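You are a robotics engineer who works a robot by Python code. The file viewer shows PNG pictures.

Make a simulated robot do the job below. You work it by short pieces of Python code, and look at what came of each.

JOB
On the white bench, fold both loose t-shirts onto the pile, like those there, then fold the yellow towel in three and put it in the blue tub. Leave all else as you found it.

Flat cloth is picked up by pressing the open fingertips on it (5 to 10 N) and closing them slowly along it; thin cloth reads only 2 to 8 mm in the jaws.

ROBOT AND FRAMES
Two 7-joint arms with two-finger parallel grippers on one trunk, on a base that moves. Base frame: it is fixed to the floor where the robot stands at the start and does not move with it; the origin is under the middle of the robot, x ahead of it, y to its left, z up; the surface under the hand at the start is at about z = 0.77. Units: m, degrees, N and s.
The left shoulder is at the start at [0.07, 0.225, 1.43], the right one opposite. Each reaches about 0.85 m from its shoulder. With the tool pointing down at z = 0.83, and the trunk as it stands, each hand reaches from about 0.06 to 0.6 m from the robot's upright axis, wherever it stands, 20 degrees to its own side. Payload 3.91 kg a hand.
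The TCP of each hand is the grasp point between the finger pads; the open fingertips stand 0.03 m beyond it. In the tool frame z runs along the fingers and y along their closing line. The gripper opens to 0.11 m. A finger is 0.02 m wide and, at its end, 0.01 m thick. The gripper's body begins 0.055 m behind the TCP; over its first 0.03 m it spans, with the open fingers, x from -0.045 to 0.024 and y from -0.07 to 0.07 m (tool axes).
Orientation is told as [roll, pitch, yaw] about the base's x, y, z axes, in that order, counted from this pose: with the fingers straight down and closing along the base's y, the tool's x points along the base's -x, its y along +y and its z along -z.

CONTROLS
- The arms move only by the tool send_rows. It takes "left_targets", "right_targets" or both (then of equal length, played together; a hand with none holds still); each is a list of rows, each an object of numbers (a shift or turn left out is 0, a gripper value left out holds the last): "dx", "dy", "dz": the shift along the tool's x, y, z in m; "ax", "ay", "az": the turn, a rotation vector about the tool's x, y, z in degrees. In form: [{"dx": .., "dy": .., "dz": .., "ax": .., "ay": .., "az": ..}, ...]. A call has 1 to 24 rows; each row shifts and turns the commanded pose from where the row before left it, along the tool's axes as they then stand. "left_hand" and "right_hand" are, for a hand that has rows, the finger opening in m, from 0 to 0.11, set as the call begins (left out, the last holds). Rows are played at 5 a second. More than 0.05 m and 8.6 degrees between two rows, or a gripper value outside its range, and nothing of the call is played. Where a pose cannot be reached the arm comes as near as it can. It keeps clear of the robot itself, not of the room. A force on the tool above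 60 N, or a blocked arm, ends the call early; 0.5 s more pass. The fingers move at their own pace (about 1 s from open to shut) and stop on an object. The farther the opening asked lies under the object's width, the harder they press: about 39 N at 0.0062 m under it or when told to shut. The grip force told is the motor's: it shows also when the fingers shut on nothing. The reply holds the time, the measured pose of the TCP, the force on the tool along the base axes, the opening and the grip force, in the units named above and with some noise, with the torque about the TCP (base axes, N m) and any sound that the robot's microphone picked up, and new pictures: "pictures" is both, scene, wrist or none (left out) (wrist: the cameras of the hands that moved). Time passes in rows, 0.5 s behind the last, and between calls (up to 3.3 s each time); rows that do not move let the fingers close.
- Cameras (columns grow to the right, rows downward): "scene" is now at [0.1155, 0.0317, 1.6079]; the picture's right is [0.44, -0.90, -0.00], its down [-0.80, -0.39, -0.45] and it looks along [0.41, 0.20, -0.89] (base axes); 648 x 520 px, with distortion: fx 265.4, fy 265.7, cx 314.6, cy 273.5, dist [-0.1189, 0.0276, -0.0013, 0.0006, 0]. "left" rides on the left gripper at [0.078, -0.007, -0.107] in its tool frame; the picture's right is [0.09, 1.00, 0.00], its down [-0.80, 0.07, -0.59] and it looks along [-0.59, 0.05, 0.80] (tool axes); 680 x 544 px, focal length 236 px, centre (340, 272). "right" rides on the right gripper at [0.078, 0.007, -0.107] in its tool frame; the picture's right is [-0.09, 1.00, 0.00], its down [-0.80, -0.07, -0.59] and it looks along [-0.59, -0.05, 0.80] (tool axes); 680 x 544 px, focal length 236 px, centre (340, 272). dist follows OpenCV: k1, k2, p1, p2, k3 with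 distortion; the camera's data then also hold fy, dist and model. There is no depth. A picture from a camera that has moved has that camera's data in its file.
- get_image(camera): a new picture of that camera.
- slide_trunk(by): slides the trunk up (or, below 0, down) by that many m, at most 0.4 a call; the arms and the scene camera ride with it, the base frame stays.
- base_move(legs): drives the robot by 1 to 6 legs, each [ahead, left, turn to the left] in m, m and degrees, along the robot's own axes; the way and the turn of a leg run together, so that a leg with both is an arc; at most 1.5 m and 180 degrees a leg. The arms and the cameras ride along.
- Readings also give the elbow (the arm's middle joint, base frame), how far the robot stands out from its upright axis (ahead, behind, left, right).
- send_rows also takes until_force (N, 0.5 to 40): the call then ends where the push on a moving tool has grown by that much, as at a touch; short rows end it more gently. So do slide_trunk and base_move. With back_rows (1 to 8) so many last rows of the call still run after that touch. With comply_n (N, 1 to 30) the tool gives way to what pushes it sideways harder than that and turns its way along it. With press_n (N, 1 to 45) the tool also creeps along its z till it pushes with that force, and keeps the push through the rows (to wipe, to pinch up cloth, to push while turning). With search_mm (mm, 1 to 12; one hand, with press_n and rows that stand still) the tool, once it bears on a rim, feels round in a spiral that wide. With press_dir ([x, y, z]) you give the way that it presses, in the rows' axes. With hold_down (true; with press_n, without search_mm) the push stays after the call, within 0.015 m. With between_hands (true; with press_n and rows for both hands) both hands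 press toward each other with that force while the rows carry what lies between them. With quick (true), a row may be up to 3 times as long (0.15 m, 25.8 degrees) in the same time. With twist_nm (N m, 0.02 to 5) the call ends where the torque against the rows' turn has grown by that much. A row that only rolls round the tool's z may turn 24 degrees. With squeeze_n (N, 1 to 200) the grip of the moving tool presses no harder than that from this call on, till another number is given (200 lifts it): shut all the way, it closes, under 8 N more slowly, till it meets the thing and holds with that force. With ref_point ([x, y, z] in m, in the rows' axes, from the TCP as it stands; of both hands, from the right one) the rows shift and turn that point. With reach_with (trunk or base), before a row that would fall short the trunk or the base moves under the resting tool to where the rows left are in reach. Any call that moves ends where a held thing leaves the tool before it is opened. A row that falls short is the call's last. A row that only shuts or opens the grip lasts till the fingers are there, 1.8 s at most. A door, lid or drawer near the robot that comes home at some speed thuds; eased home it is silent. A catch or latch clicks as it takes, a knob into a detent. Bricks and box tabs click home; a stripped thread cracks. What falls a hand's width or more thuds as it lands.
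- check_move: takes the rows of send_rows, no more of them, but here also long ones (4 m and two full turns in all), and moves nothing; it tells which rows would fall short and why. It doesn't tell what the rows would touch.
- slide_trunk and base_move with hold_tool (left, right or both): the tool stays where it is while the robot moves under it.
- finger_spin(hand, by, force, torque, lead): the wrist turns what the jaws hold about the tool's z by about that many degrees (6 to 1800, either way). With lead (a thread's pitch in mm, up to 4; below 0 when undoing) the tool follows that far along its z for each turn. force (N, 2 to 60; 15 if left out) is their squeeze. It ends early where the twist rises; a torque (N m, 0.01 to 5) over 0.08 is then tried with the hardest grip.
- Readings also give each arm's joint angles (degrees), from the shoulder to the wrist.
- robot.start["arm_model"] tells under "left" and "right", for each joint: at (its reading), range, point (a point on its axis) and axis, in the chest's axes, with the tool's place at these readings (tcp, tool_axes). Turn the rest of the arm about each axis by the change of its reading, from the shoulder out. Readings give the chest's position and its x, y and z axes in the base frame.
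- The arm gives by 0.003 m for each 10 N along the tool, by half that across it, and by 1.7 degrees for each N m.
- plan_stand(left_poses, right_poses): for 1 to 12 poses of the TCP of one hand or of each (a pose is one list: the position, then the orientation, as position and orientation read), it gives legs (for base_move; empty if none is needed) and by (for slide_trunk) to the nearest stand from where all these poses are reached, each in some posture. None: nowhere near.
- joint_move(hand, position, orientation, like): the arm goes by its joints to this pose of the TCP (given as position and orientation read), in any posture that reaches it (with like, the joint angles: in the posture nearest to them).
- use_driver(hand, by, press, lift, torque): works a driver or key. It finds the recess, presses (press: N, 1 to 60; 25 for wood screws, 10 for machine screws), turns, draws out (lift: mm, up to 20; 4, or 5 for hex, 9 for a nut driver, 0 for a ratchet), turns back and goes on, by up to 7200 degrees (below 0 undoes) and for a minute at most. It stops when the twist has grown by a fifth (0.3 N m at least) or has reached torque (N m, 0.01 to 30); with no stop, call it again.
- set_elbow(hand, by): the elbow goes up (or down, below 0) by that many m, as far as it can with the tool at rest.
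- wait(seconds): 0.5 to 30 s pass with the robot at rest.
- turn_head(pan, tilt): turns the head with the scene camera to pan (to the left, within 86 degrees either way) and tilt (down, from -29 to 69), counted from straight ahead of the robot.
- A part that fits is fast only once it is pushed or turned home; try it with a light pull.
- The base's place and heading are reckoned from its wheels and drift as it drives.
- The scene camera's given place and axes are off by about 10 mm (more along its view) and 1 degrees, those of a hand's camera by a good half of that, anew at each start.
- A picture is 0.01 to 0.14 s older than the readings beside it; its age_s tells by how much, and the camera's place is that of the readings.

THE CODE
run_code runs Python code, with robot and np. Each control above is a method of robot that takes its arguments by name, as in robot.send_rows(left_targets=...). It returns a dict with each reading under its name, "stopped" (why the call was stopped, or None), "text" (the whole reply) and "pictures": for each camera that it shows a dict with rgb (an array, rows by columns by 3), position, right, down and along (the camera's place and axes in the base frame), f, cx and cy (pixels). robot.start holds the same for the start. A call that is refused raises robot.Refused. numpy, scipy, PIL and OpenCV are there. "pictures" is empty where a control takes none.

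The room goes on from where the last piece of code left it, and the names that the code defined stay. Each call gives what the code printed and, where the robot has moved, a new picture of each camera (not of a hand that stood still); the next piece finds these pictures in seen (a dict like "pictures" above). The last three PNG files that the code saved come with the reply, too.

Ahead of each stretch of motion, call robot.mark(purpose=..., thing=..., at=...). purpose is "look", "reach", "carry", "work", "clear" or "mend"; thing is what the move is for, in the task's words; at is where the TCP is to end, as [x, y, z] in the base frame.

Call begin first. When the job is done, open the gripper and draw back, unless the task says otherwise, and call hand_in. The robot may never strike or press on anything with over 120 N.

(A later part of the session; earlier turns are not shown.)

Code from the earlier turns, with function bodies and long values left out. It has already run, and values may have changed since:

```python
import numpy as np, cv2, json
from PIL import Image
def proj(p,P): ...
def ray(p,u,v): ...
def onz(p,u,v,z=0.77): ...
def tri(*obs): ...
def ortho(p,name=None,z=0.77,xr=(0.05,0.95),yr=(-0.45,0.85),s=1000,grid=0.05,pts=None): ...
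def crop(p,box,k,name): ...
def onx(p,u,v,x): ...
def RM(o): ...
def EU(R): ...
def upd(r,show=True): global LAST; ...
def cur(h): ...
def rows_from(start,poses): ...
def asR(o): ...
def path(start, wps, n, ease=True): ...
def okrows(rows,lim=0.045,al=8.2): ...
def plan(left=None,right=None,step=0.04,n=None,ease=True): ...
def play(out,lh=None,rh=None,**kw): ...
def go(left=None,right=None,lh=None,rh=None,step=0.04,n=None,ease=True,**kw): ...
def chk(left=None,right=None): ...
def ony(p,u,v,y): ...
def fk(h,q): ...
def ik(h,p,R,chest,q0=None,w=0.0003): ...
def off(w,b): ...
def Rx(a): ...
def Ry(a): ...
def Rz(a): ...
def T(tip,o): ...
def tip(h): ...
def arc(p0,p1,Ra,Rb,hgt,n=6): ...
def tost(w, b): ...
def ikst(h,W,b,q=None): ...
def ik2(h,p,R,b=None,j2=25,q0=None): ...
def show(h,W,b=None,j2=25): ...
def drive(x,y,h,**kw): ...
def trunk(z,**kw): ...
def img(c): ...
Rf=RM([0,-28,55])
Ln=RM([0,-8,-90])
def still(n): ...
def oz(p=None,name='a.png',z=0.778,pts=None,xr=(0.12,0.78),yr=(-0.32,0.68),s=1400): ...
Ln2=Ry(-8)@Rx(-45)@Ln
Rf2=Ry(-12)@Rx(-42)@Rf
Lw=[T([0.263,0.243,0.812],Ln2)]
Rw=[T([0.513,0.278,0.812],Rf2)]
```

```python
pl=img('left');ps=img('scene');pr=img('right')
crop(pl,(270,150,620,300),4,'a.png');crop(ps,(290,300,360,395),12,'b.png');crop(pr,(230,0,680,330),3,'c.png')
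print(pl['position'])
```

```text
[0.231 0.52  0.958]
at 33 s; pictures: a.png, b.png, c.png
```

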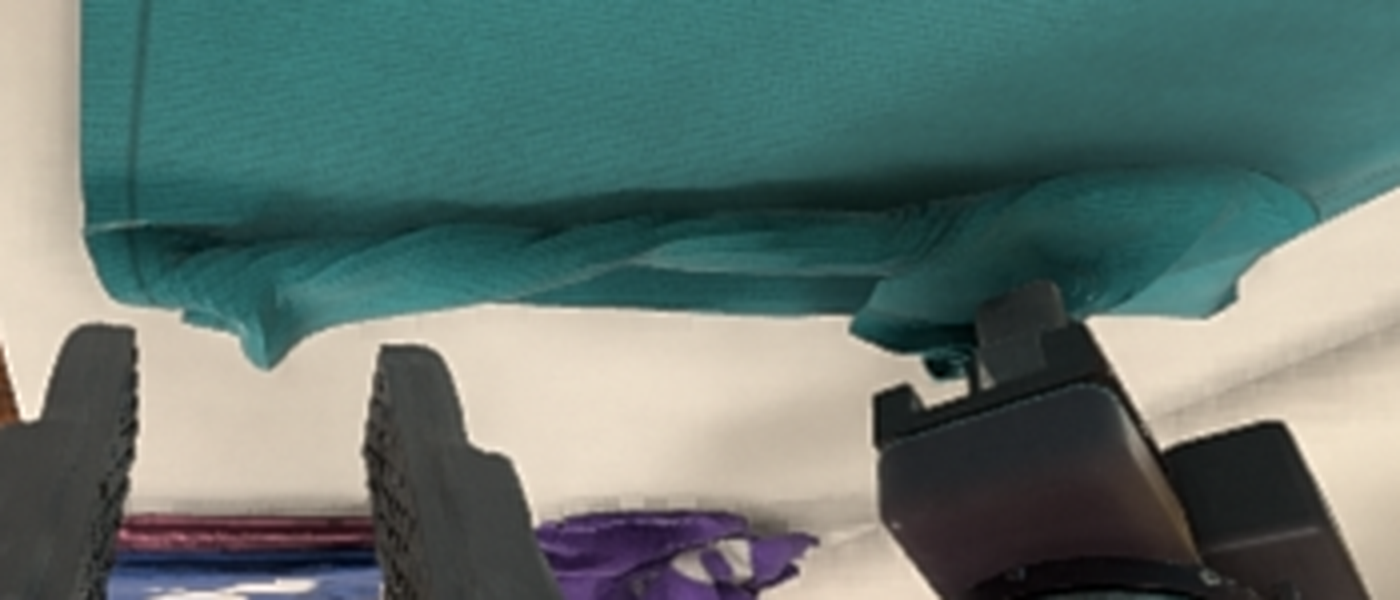

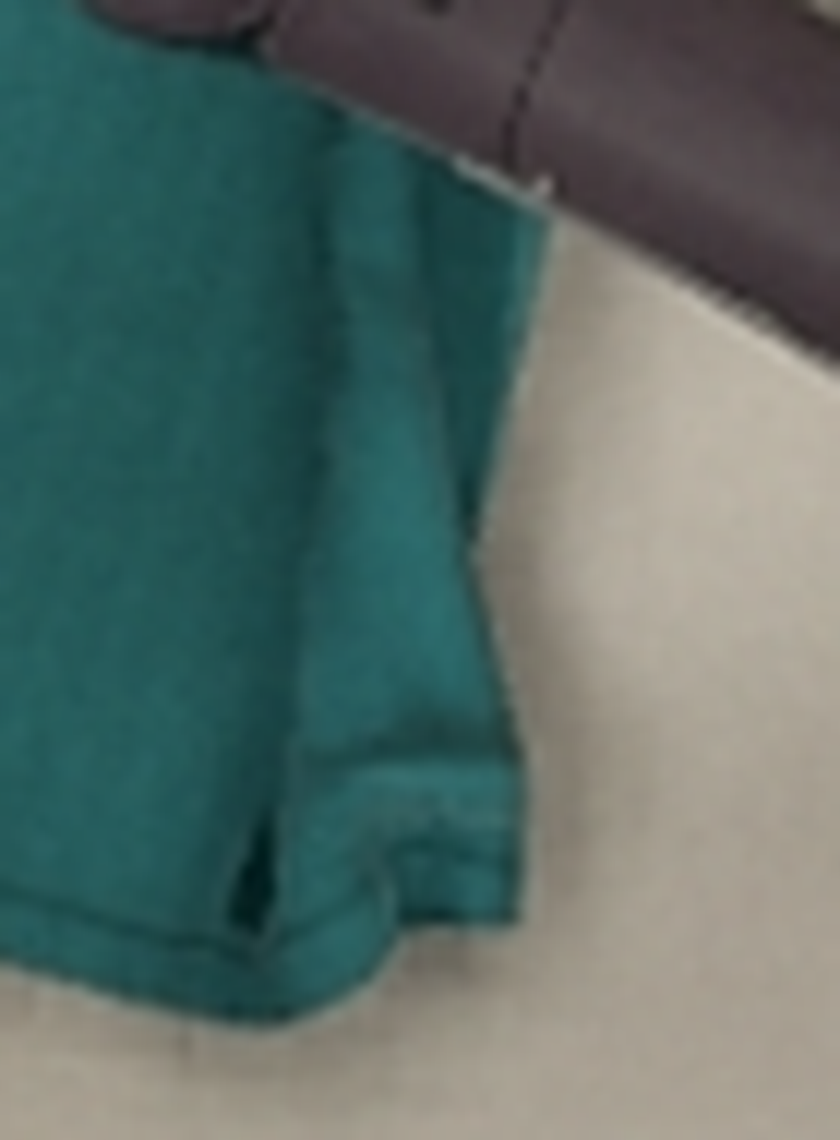

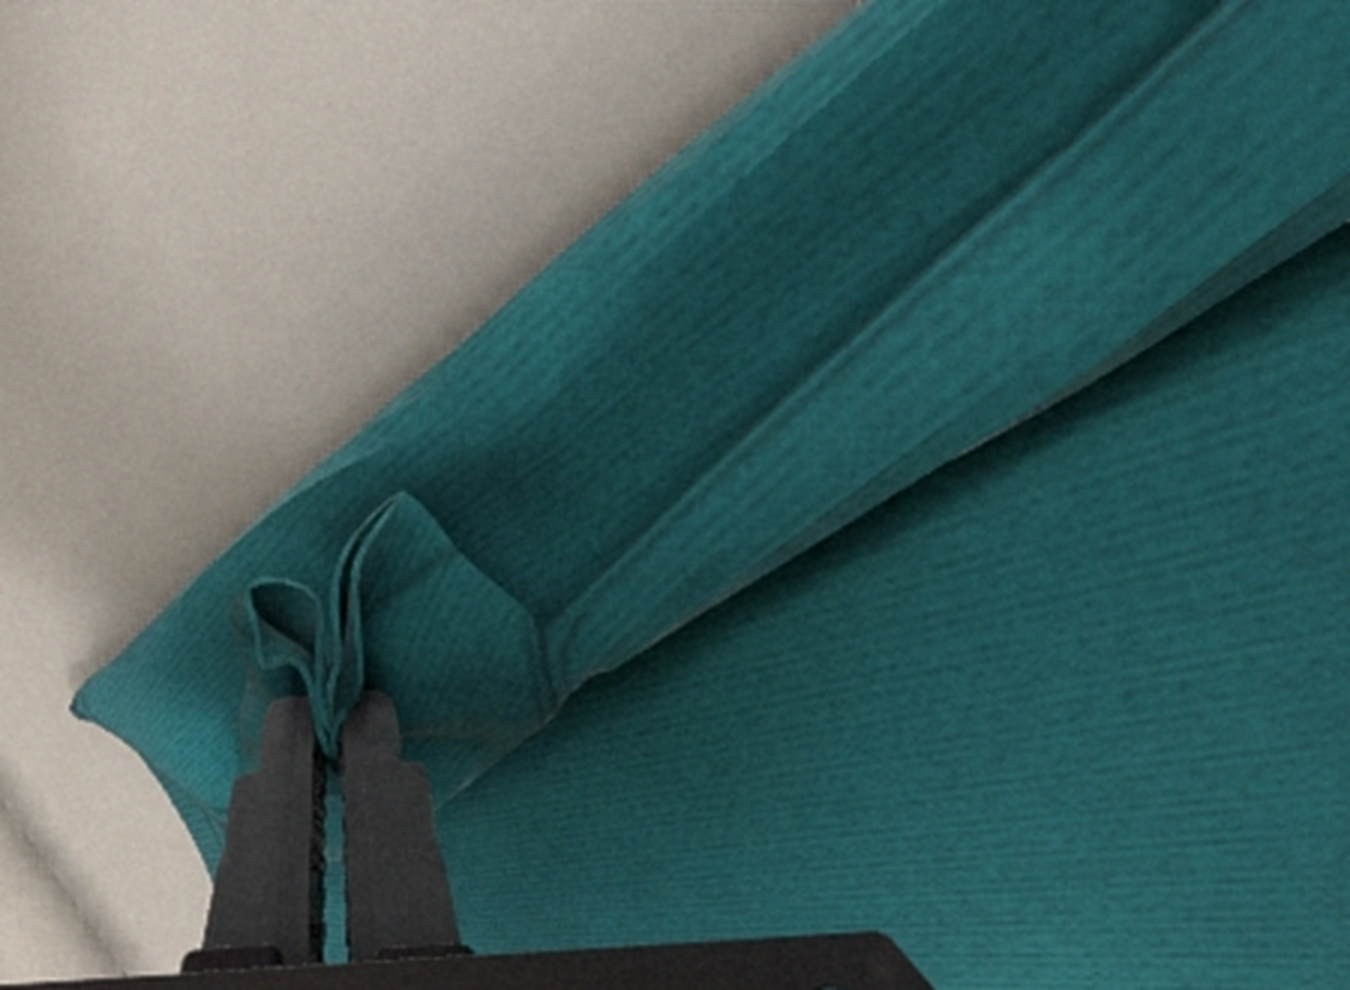

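```python
robot.mark(purpose='mend',thing='teal t-shirt',at=[0.51,0.07,0.81])
Rw=[T([0.513,0.22,0.835],Rx(-25)@Rf),T([0.513,0.14,0.82],Rx(-10)@Rf),T([0.513,0.082,0.783],RM([0,-20,55]))]
Ly=RM([0,-12,0])
Lw=[T([0.26,0.23,0.85],Ly)]
chk(Lw*3,Rw)
go(Lw,Rw,step=0.03)
oz()
```

```text
every row is in reach
t=36.1 stop=None
  l p[0.254 0.229 0.88 ] o[ -0. -12.   0.] F[-0.8 -2.2 -0.6] gap 0.0355 gf 0
  r p[0.507 0.072 0.811] o[  0. -20.  55.] F[ 0.2  0.4 -0.1] gap 0.0039 gf 21
  left joints allow a turn about the tool's z of: [360.0, -210.0] | right joints allow a turn about the tool's z of: [50.0, -270.0]
at 36 s; pictures: scene, right, left, a.png
```

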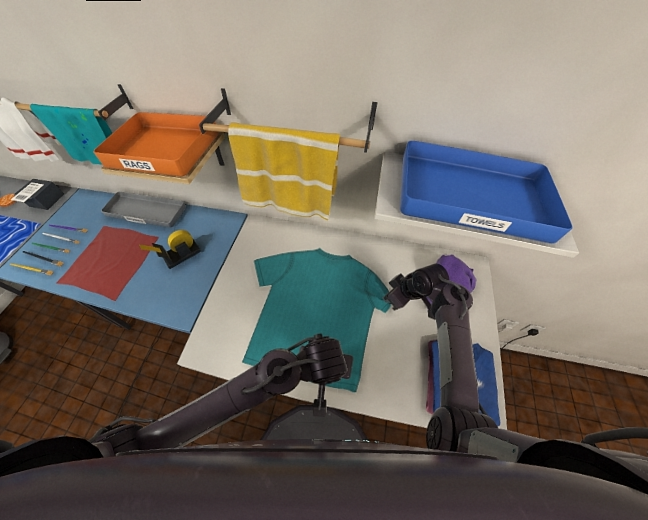

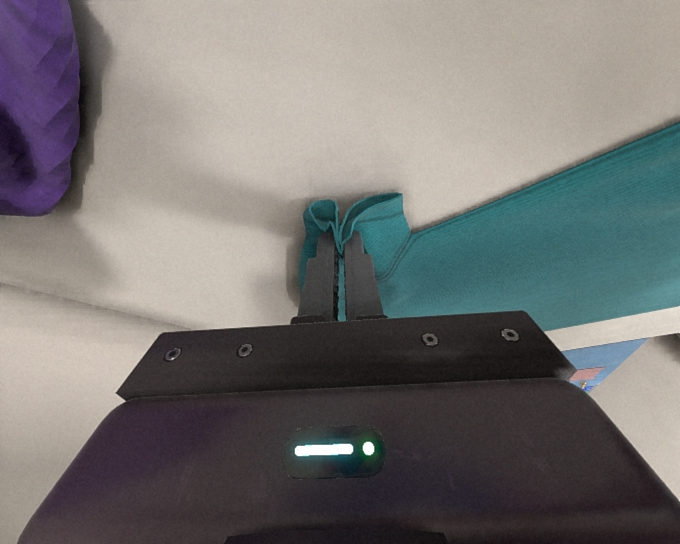

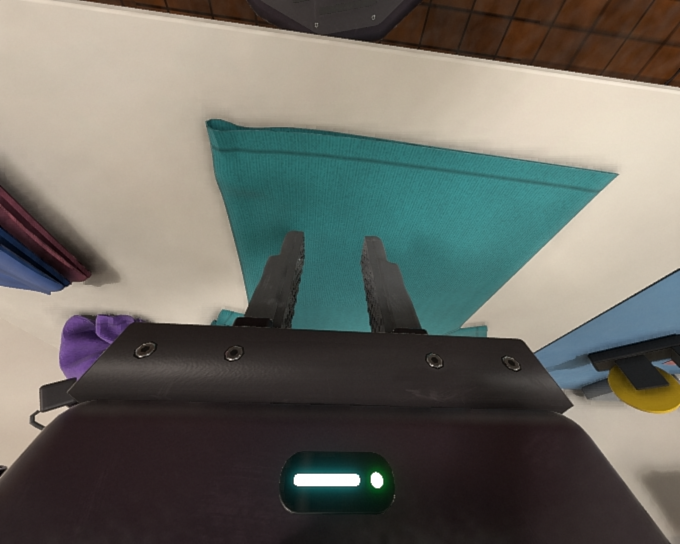

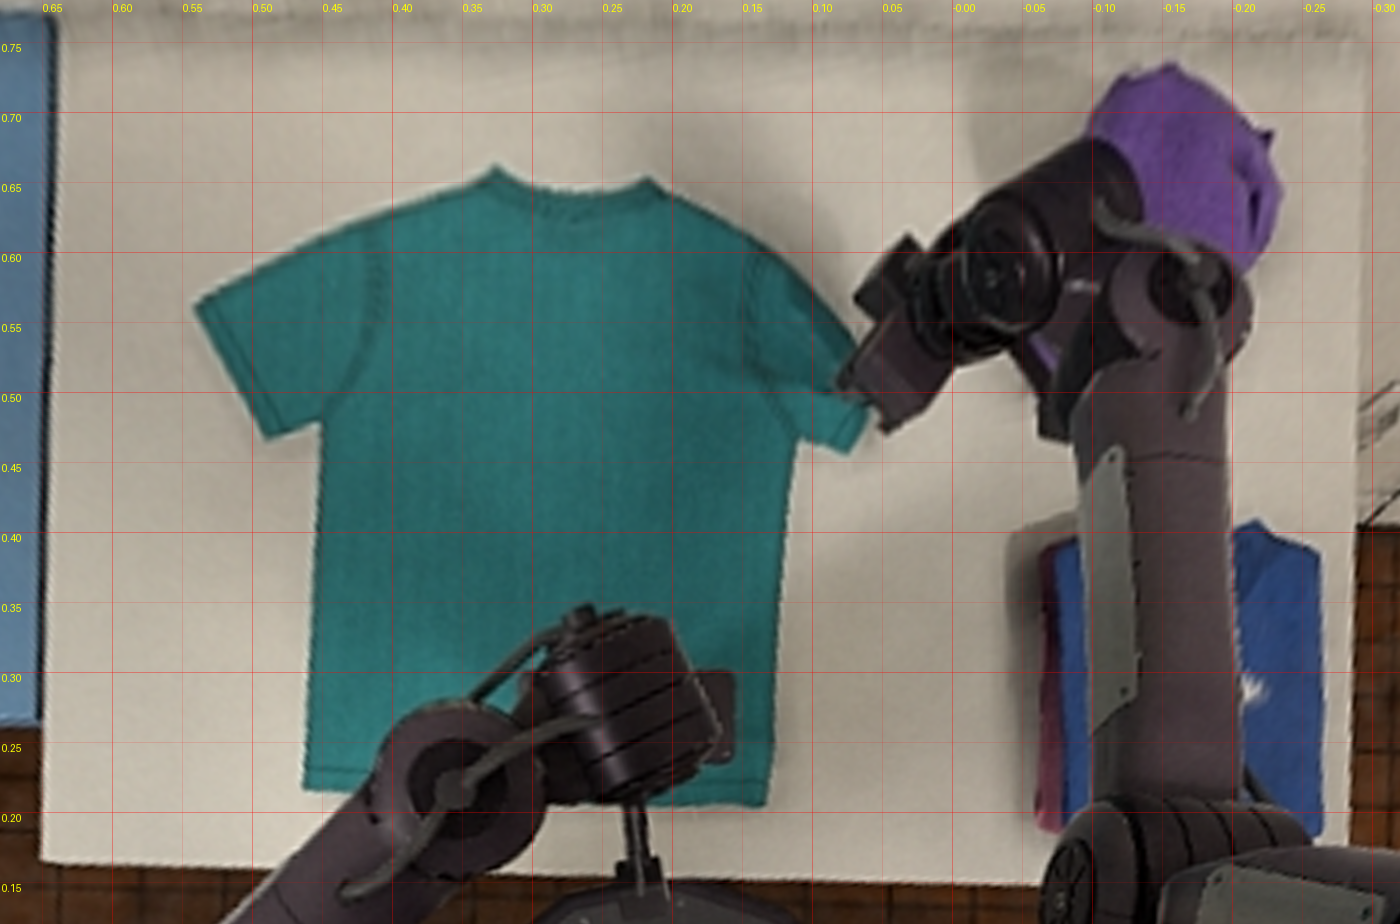

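```python
pl=seen['left']
print([onz(pl,u,v,0.779) for u,v in[(207,123),(218,190),(245,295),(617,174)]])
go(None,[T([0.513,0.082,0.781],RM([0,-20,55]))],rh=0.055,n=4)
Ry_=RM([0,-22,-25])
Rw=[T([0.51,0.08,0.81],RM([0,-20,50])),T([0.505,0.065,0.82],Ry_)]
Lw=[T([0.245,0.14,0.81],Ly)]
chk(Lw*2,Rw)
go(Lw,Rw,lh=0.035,rh=0.055)
oz(img('right'),'a.png',xr=(0.4,0.7),yr=(-0.1,0.3),s=2500);oz(img('left'),'b.png',xr=(0.15,0.45),yr=(0,0.4),s=2500)
```

```text
[array([0.22 , 0.128, 0.779]), array([0.272, 0.121, 0.779]), array([0.43 , 0.111, 0.779]), array([0.226, 0.448, 0.779])]
t=39.1 stop=None
  l p[0.254 0.229 0.88 ] o[ -0. -12.   0.] F[-0.7 -2.2 -0.8] gap 0.0355 gf 0
  r p[0.507 0.074 0.809] o[  0. -20.  55.] F[ 0.5 -0.9 -0.6] gap 0.0546 gf 0
  right joints allow a turn about the tool's z of: [50.0, -270.0]
every row is in reach
t=42.6 stop=None
  l p[0.239 0.141 0.839] o[ -0. -12.  -0.] F[-1.8 -2.3 -1.2] gap 0.0355 gf 0
  r p[0.495 0.07  0.847] o[  0. -22. -25.] F[-0.7  1.   1.5] gap 0.0546 gf 0
  left joints allow a turn about the tool's z of: [310.0, -160.0] | right joints allow a turn about the tool's z of: [30.0, -360.0]
at 43 s; pictures: scene, right, left, a.png, b.png
```

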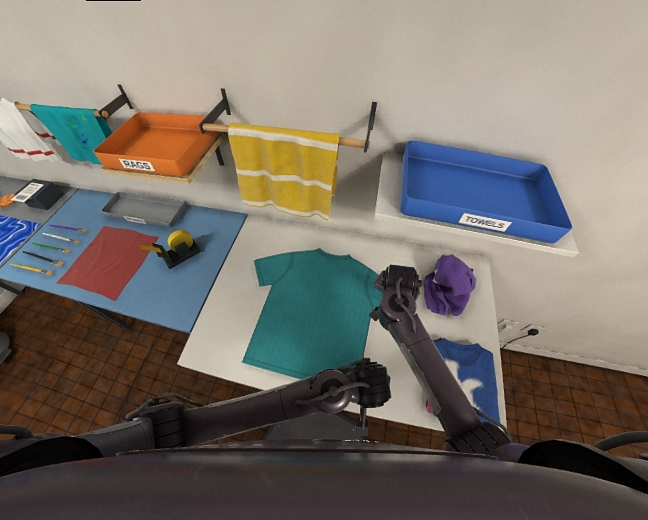

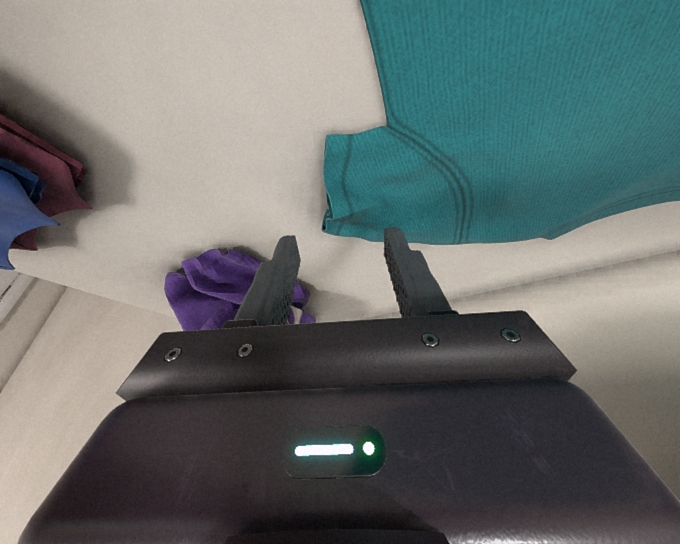

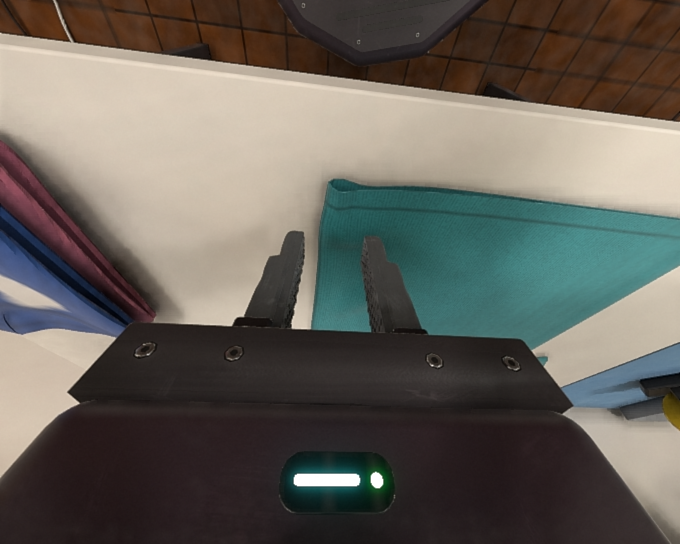

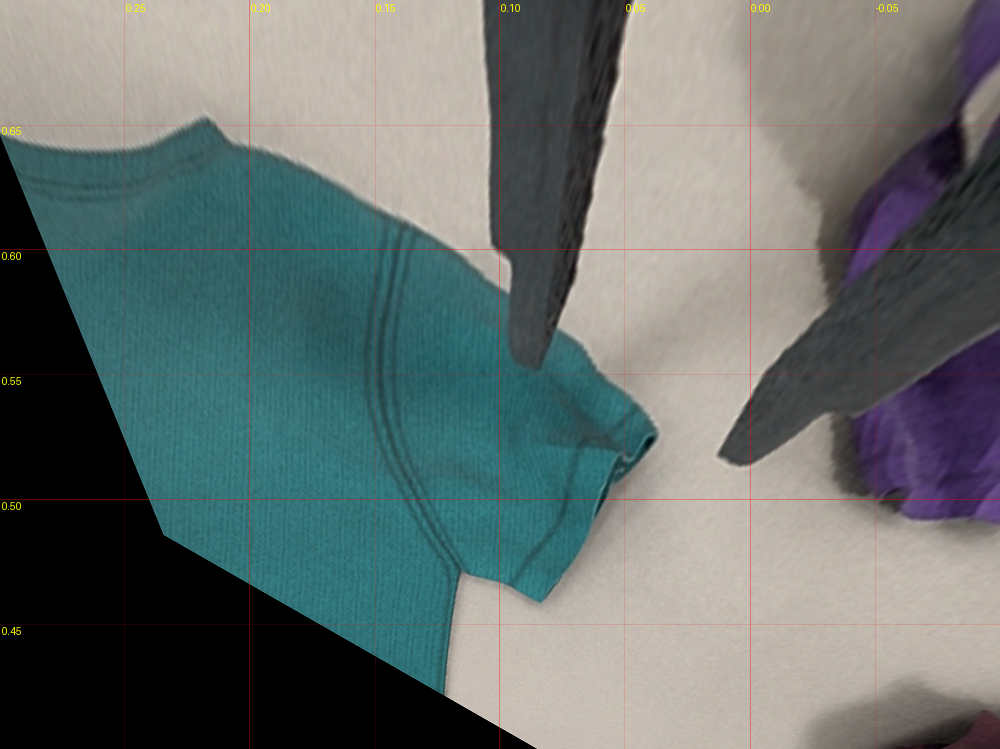

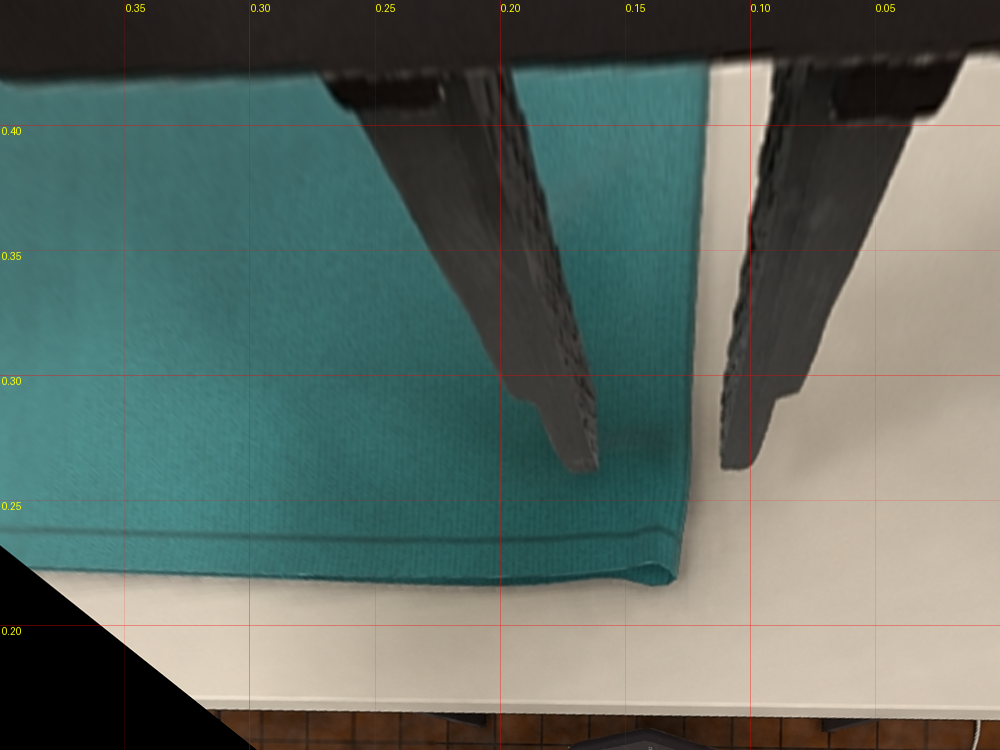

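```python
def pdir(hs):
    v=sum(cur(h)[1].T@np.array([0,0,-1.]) for h in hs);return [float(a) for a in v/np.linalg.norm(v)]
def pinch(hs=('left','right'),f=7,n1=5,n2=7,sq=7):
    a={h+'_targets':still(n1) for h in hs}
    upd(robot.send_rows(**a,press_n=f,press_dir=pdir(hs),hold_down=True));print('  tips',[tip(h) for h in hs])
    a={h+'_targets':still(n2) for h in hs};a.update({h+'_hand':0.0 for h in hs})
    upd(robot.send_rows(**a,squeeze_n=sq,press_n=f,press_dir=pdir(hs)));print('  tips',[tip(h) for h in hs])
def jaws():
    ims=[Image.fromarray(img(h)['rgb']).crop((200,140,480,360)).resize((840,660),Image.LANCZOS) for h in('left','right')]
    o=Image.new('RGB',(1680,660));o.paste(ims[0],(0,0));o.paste(ims[1],(840,0));o.save('j.png')
robot.mark(purpose='reach',thing='teal t-shirt',at=[0.495,0.075,0.803])
Ly=RM([0,-12,0])@Rx(-3);Ry_=RM([0,-22,-25])@Rx(-3)
go([T([0.245,0.1375,0.7765],Ly)],[T([0.505,0.071,0.778],Ry_)],lh=0.035,rh=0.035,n=4)
pinch();jaws();oz()
```

```text
t=43.8 stop=None
  l p[0.238 0.136 0.806] o[  3. -12.   0.] F[ 0.3 -1.6  0.8] gap 0.0355 gf 0
  r p[0.494 0.074 0.805] o[  3. -22. -25.] F[ 0.7 -0.2  3.2] gap 0.0354 gf 0
  left joints allow a turn about the tool's z of: [220.0, -130.0] | right joints allow a turn about the tool's z of: [10.0, -360.0]
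t=45.2 stop=None
  l p[0.238 0.136 0.803] o[  3. -12.   0.] F[0.3 0.7 7. ] gap 0.0354 gf 0
  r p[0.494 0.075 0.803] o[  3. -22. -25.] F[-0.3 -0.8  7.1] gap 0.0354 gf 0
  left joints allow a turn about the tool's z of: [230.0, -130.0] | right joints allow a turn about the tool's z of: [10.0, -360.0]
  tips [array([0.244, 0.138, 0.774]), array([0.505, 0.072, 0.775])]
t=49.1 stop=None
  l p[0.238 0.136 0.803] o[  3. -12.   0.] F[-0.3  0.7  5.1] gap 0.0042 gf 9
  r p[0.494 0.076 0.804] o[  3. -22. -25.] F[-0.5  0.5  7.7] gap 0.0036 gf 7
  left joints allow a turn about the tool's z of: [230.0, -130.0] | right joints allow a turn about the tool's z of: [10.0, -360.0]
  tips [array([0.245, 0.138, 0.774]), array([0.505, 0.072, 0.776])]
at 49 s; pictures: scene, right, left, j.png, a.png
```

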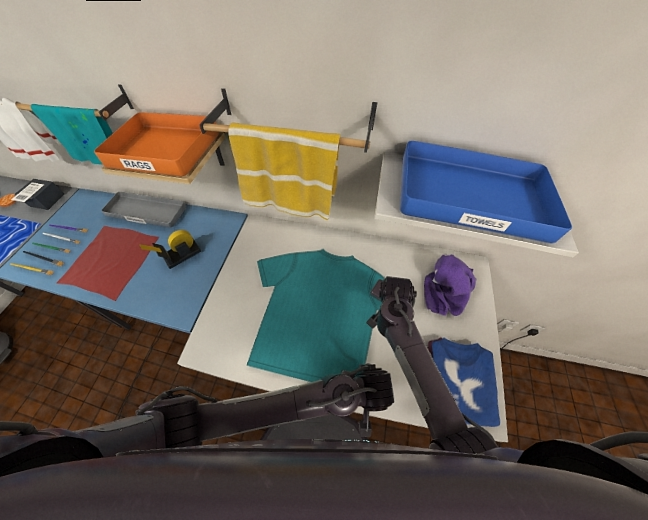

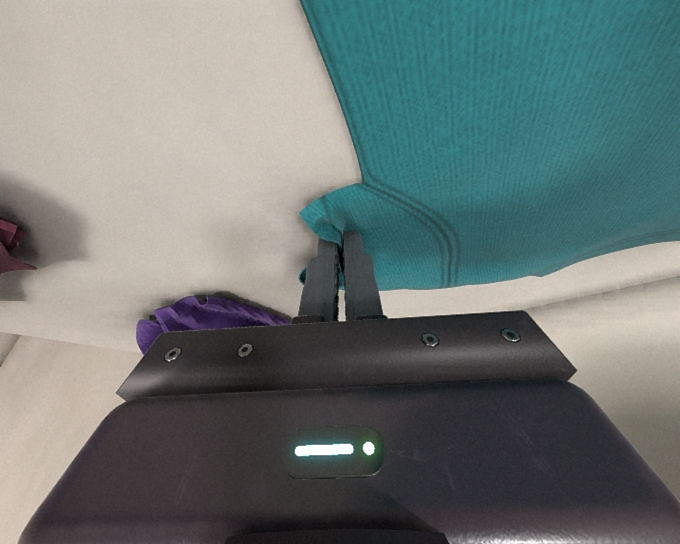

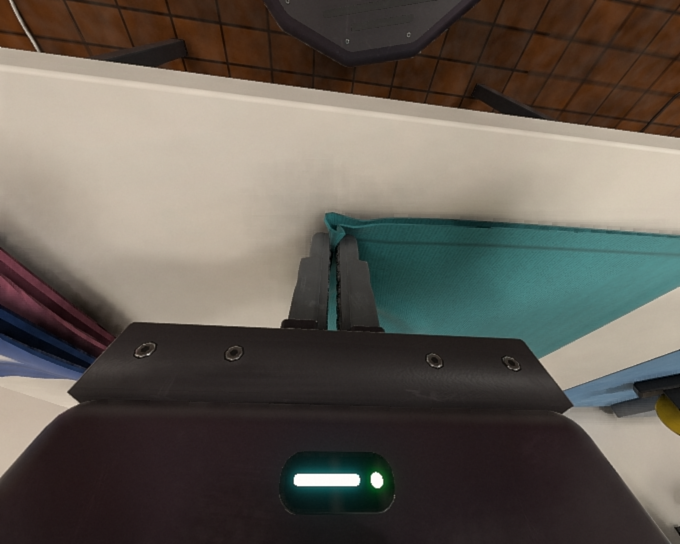

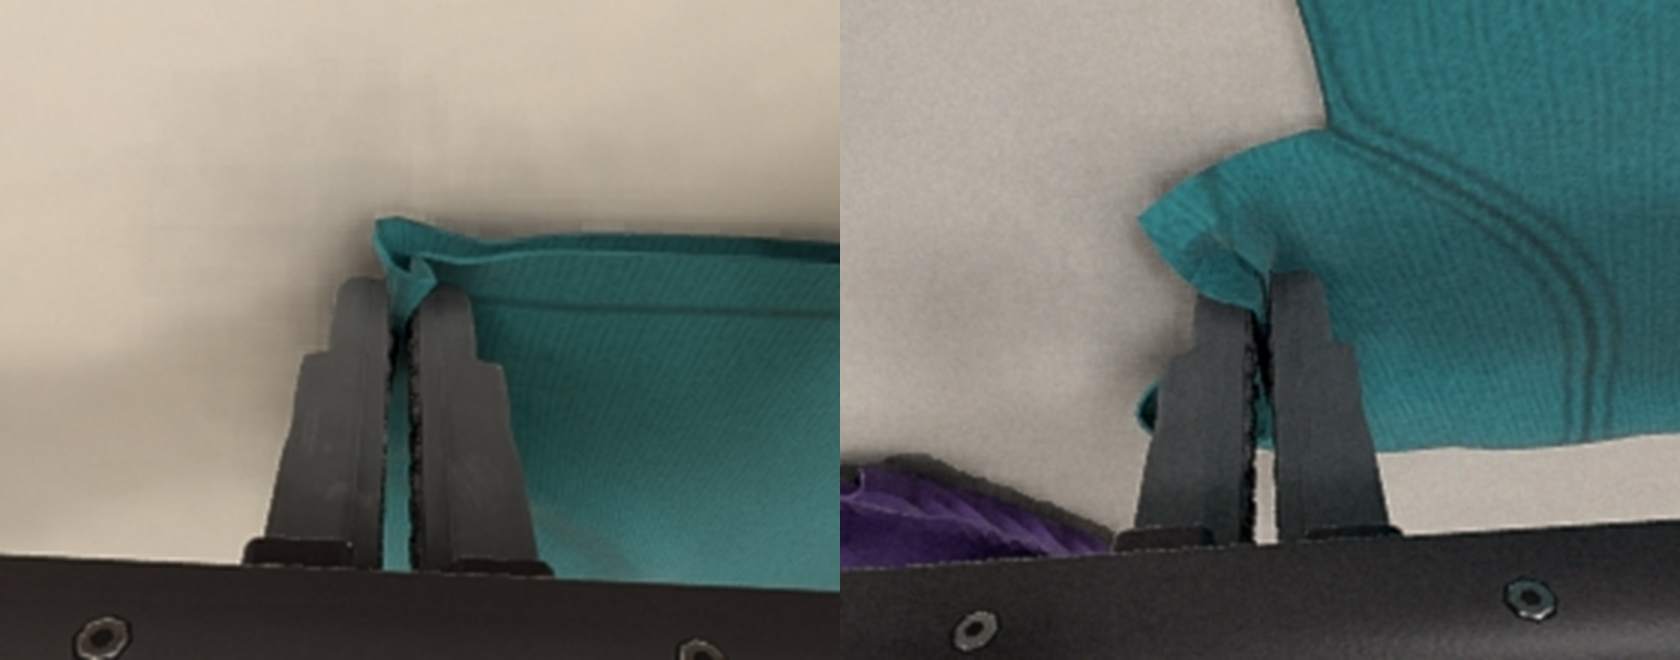

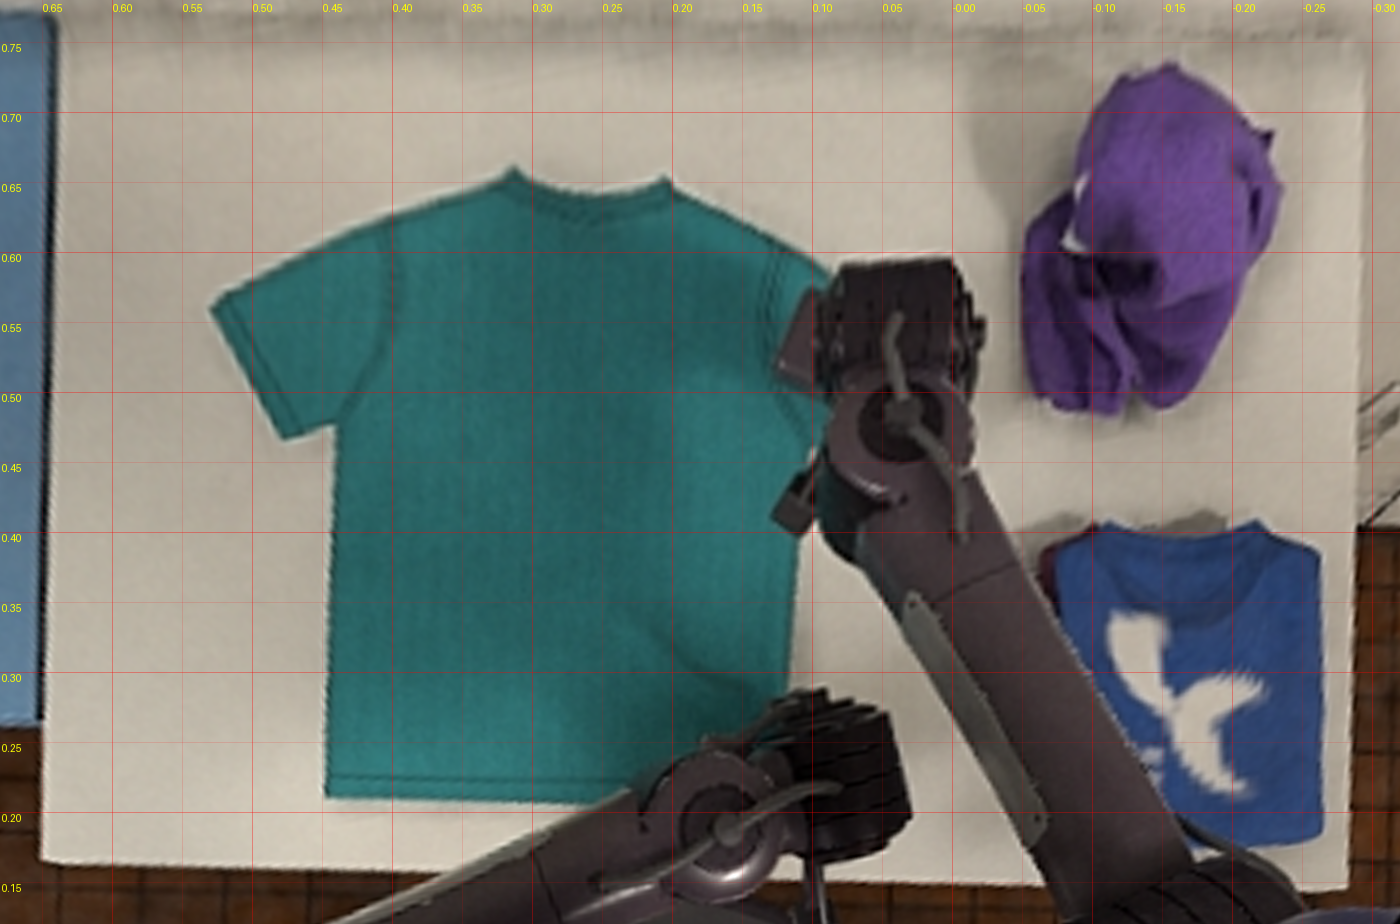

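```python
robot.mark(purpose='work',thing='teal t-shirt',at=[0.50,0.275,0.82])
Le=Rx(-42)@RM([0,-15,0]);Re=Rx(-32)@RM([0,-28,15])
Lw=arc(tip('left'),[0.247,0.216,0.797],Ly,Le,0.03,8)
Rw=arc(tip('right'),[0.507,0.262,0.80],Ry_,Re,0.075,8)
r=chk(Lw,Rw)
if 'every row' in r['text']:
    go(Lw,Rw,lh=0.0,rh=0.0,step=0.025,squeeze_n=25)
    jaws();oz()
```

```text
every row is in reach
t=53.3 stop=None
  l p[0.239 0.236 0.816] o[-43. -11.  10.] F[-2.3 -2.2  1.1] gap 0.0030 gf 24
  r p[0.494 0.272 0.821] o[-32. -16.  27.] F[-0.3  0.9  2.8] gap 0.0030 gf 21
  left joints allow a turn about the tool's z of: [310.0, -130.0] | right joints allow a turn about the tool's z of: [20.0, -280.0]
at 53 s; pictures: scene, right, left, j.png, a.png
```

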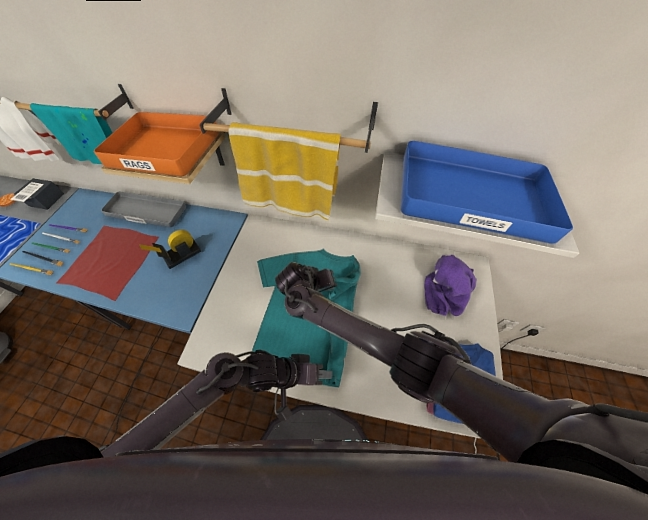

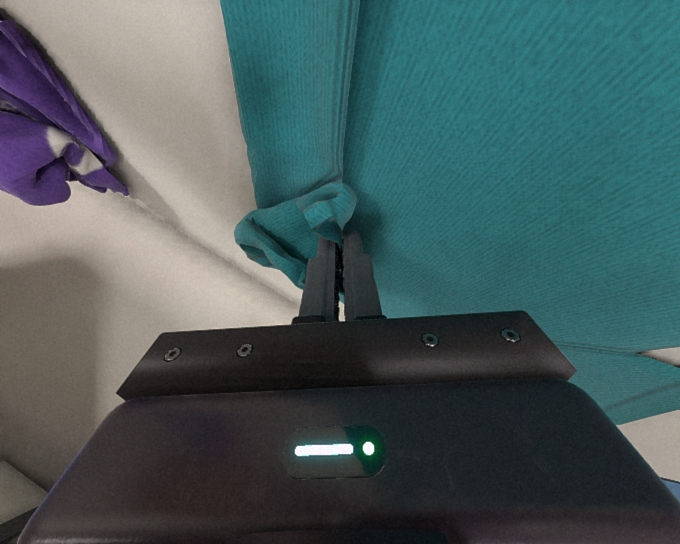

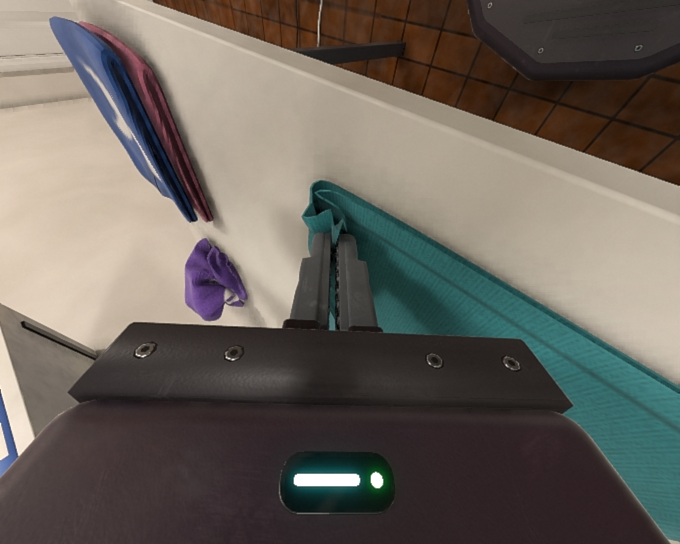

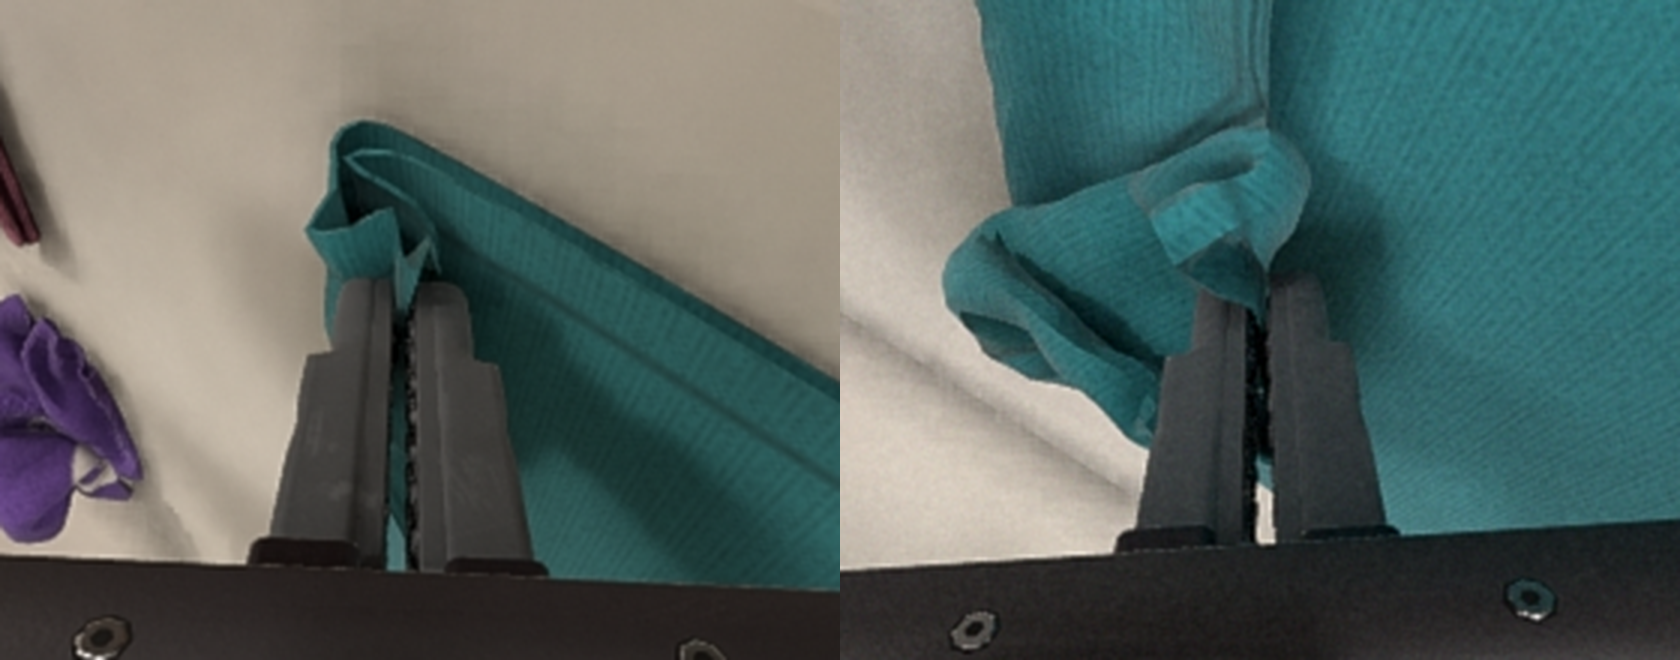

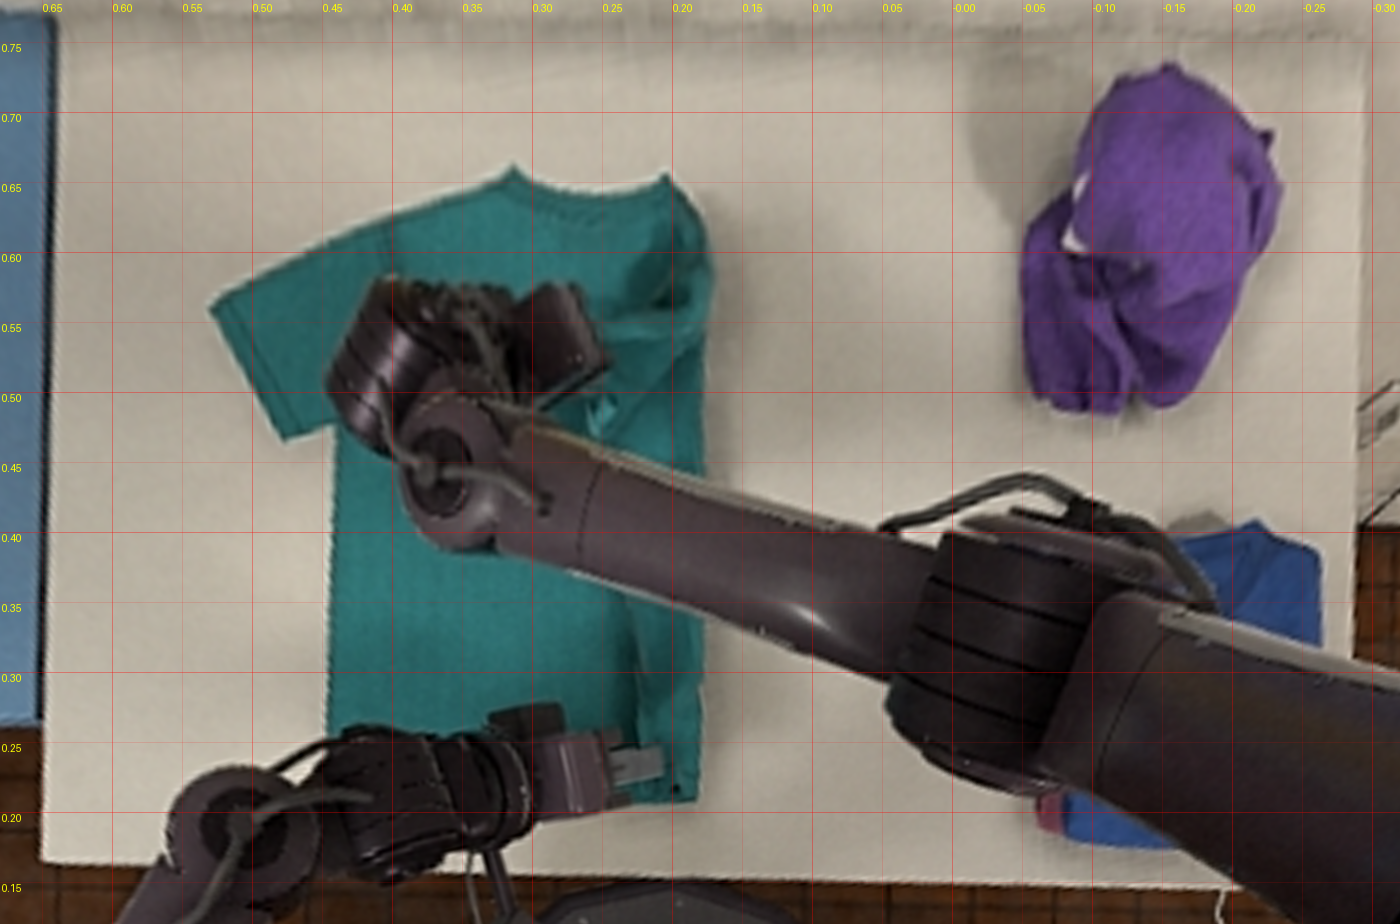

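```python
Re2=Rx(-36)@RM([0,-25,22])
Lw=[T([0.247,0.226,0.797],Le)];Rw=[T([0.498,0.29,0.808],Re2)]
r=chk(Lw,Rw)
go(Lw,Rw,step=0.012)
jaws();oz(xr=(0.15,0.72),yr=(0.05,0.6),s=2000)
```

```text
every row is in reach
t=55.0 stop=None
  l p[0.239 0.246 0.818] o[-43. -11.  10.] F[-2.  -1.7  0.9] gap 0.0030 gf 24
  r p[0.486 0.302 0.832] o[-33.  -8.  32.] F[ 0.3 -0.2  1.6] gap 0.0030 gf 21
  left joints allow a turn about the tool's z of: [300.0, -130.0] | right joints allow a turn about the tool's z of: [20.0, -120.0]
at 55 s; pictures: scene, right, left, j.png, a.png
```

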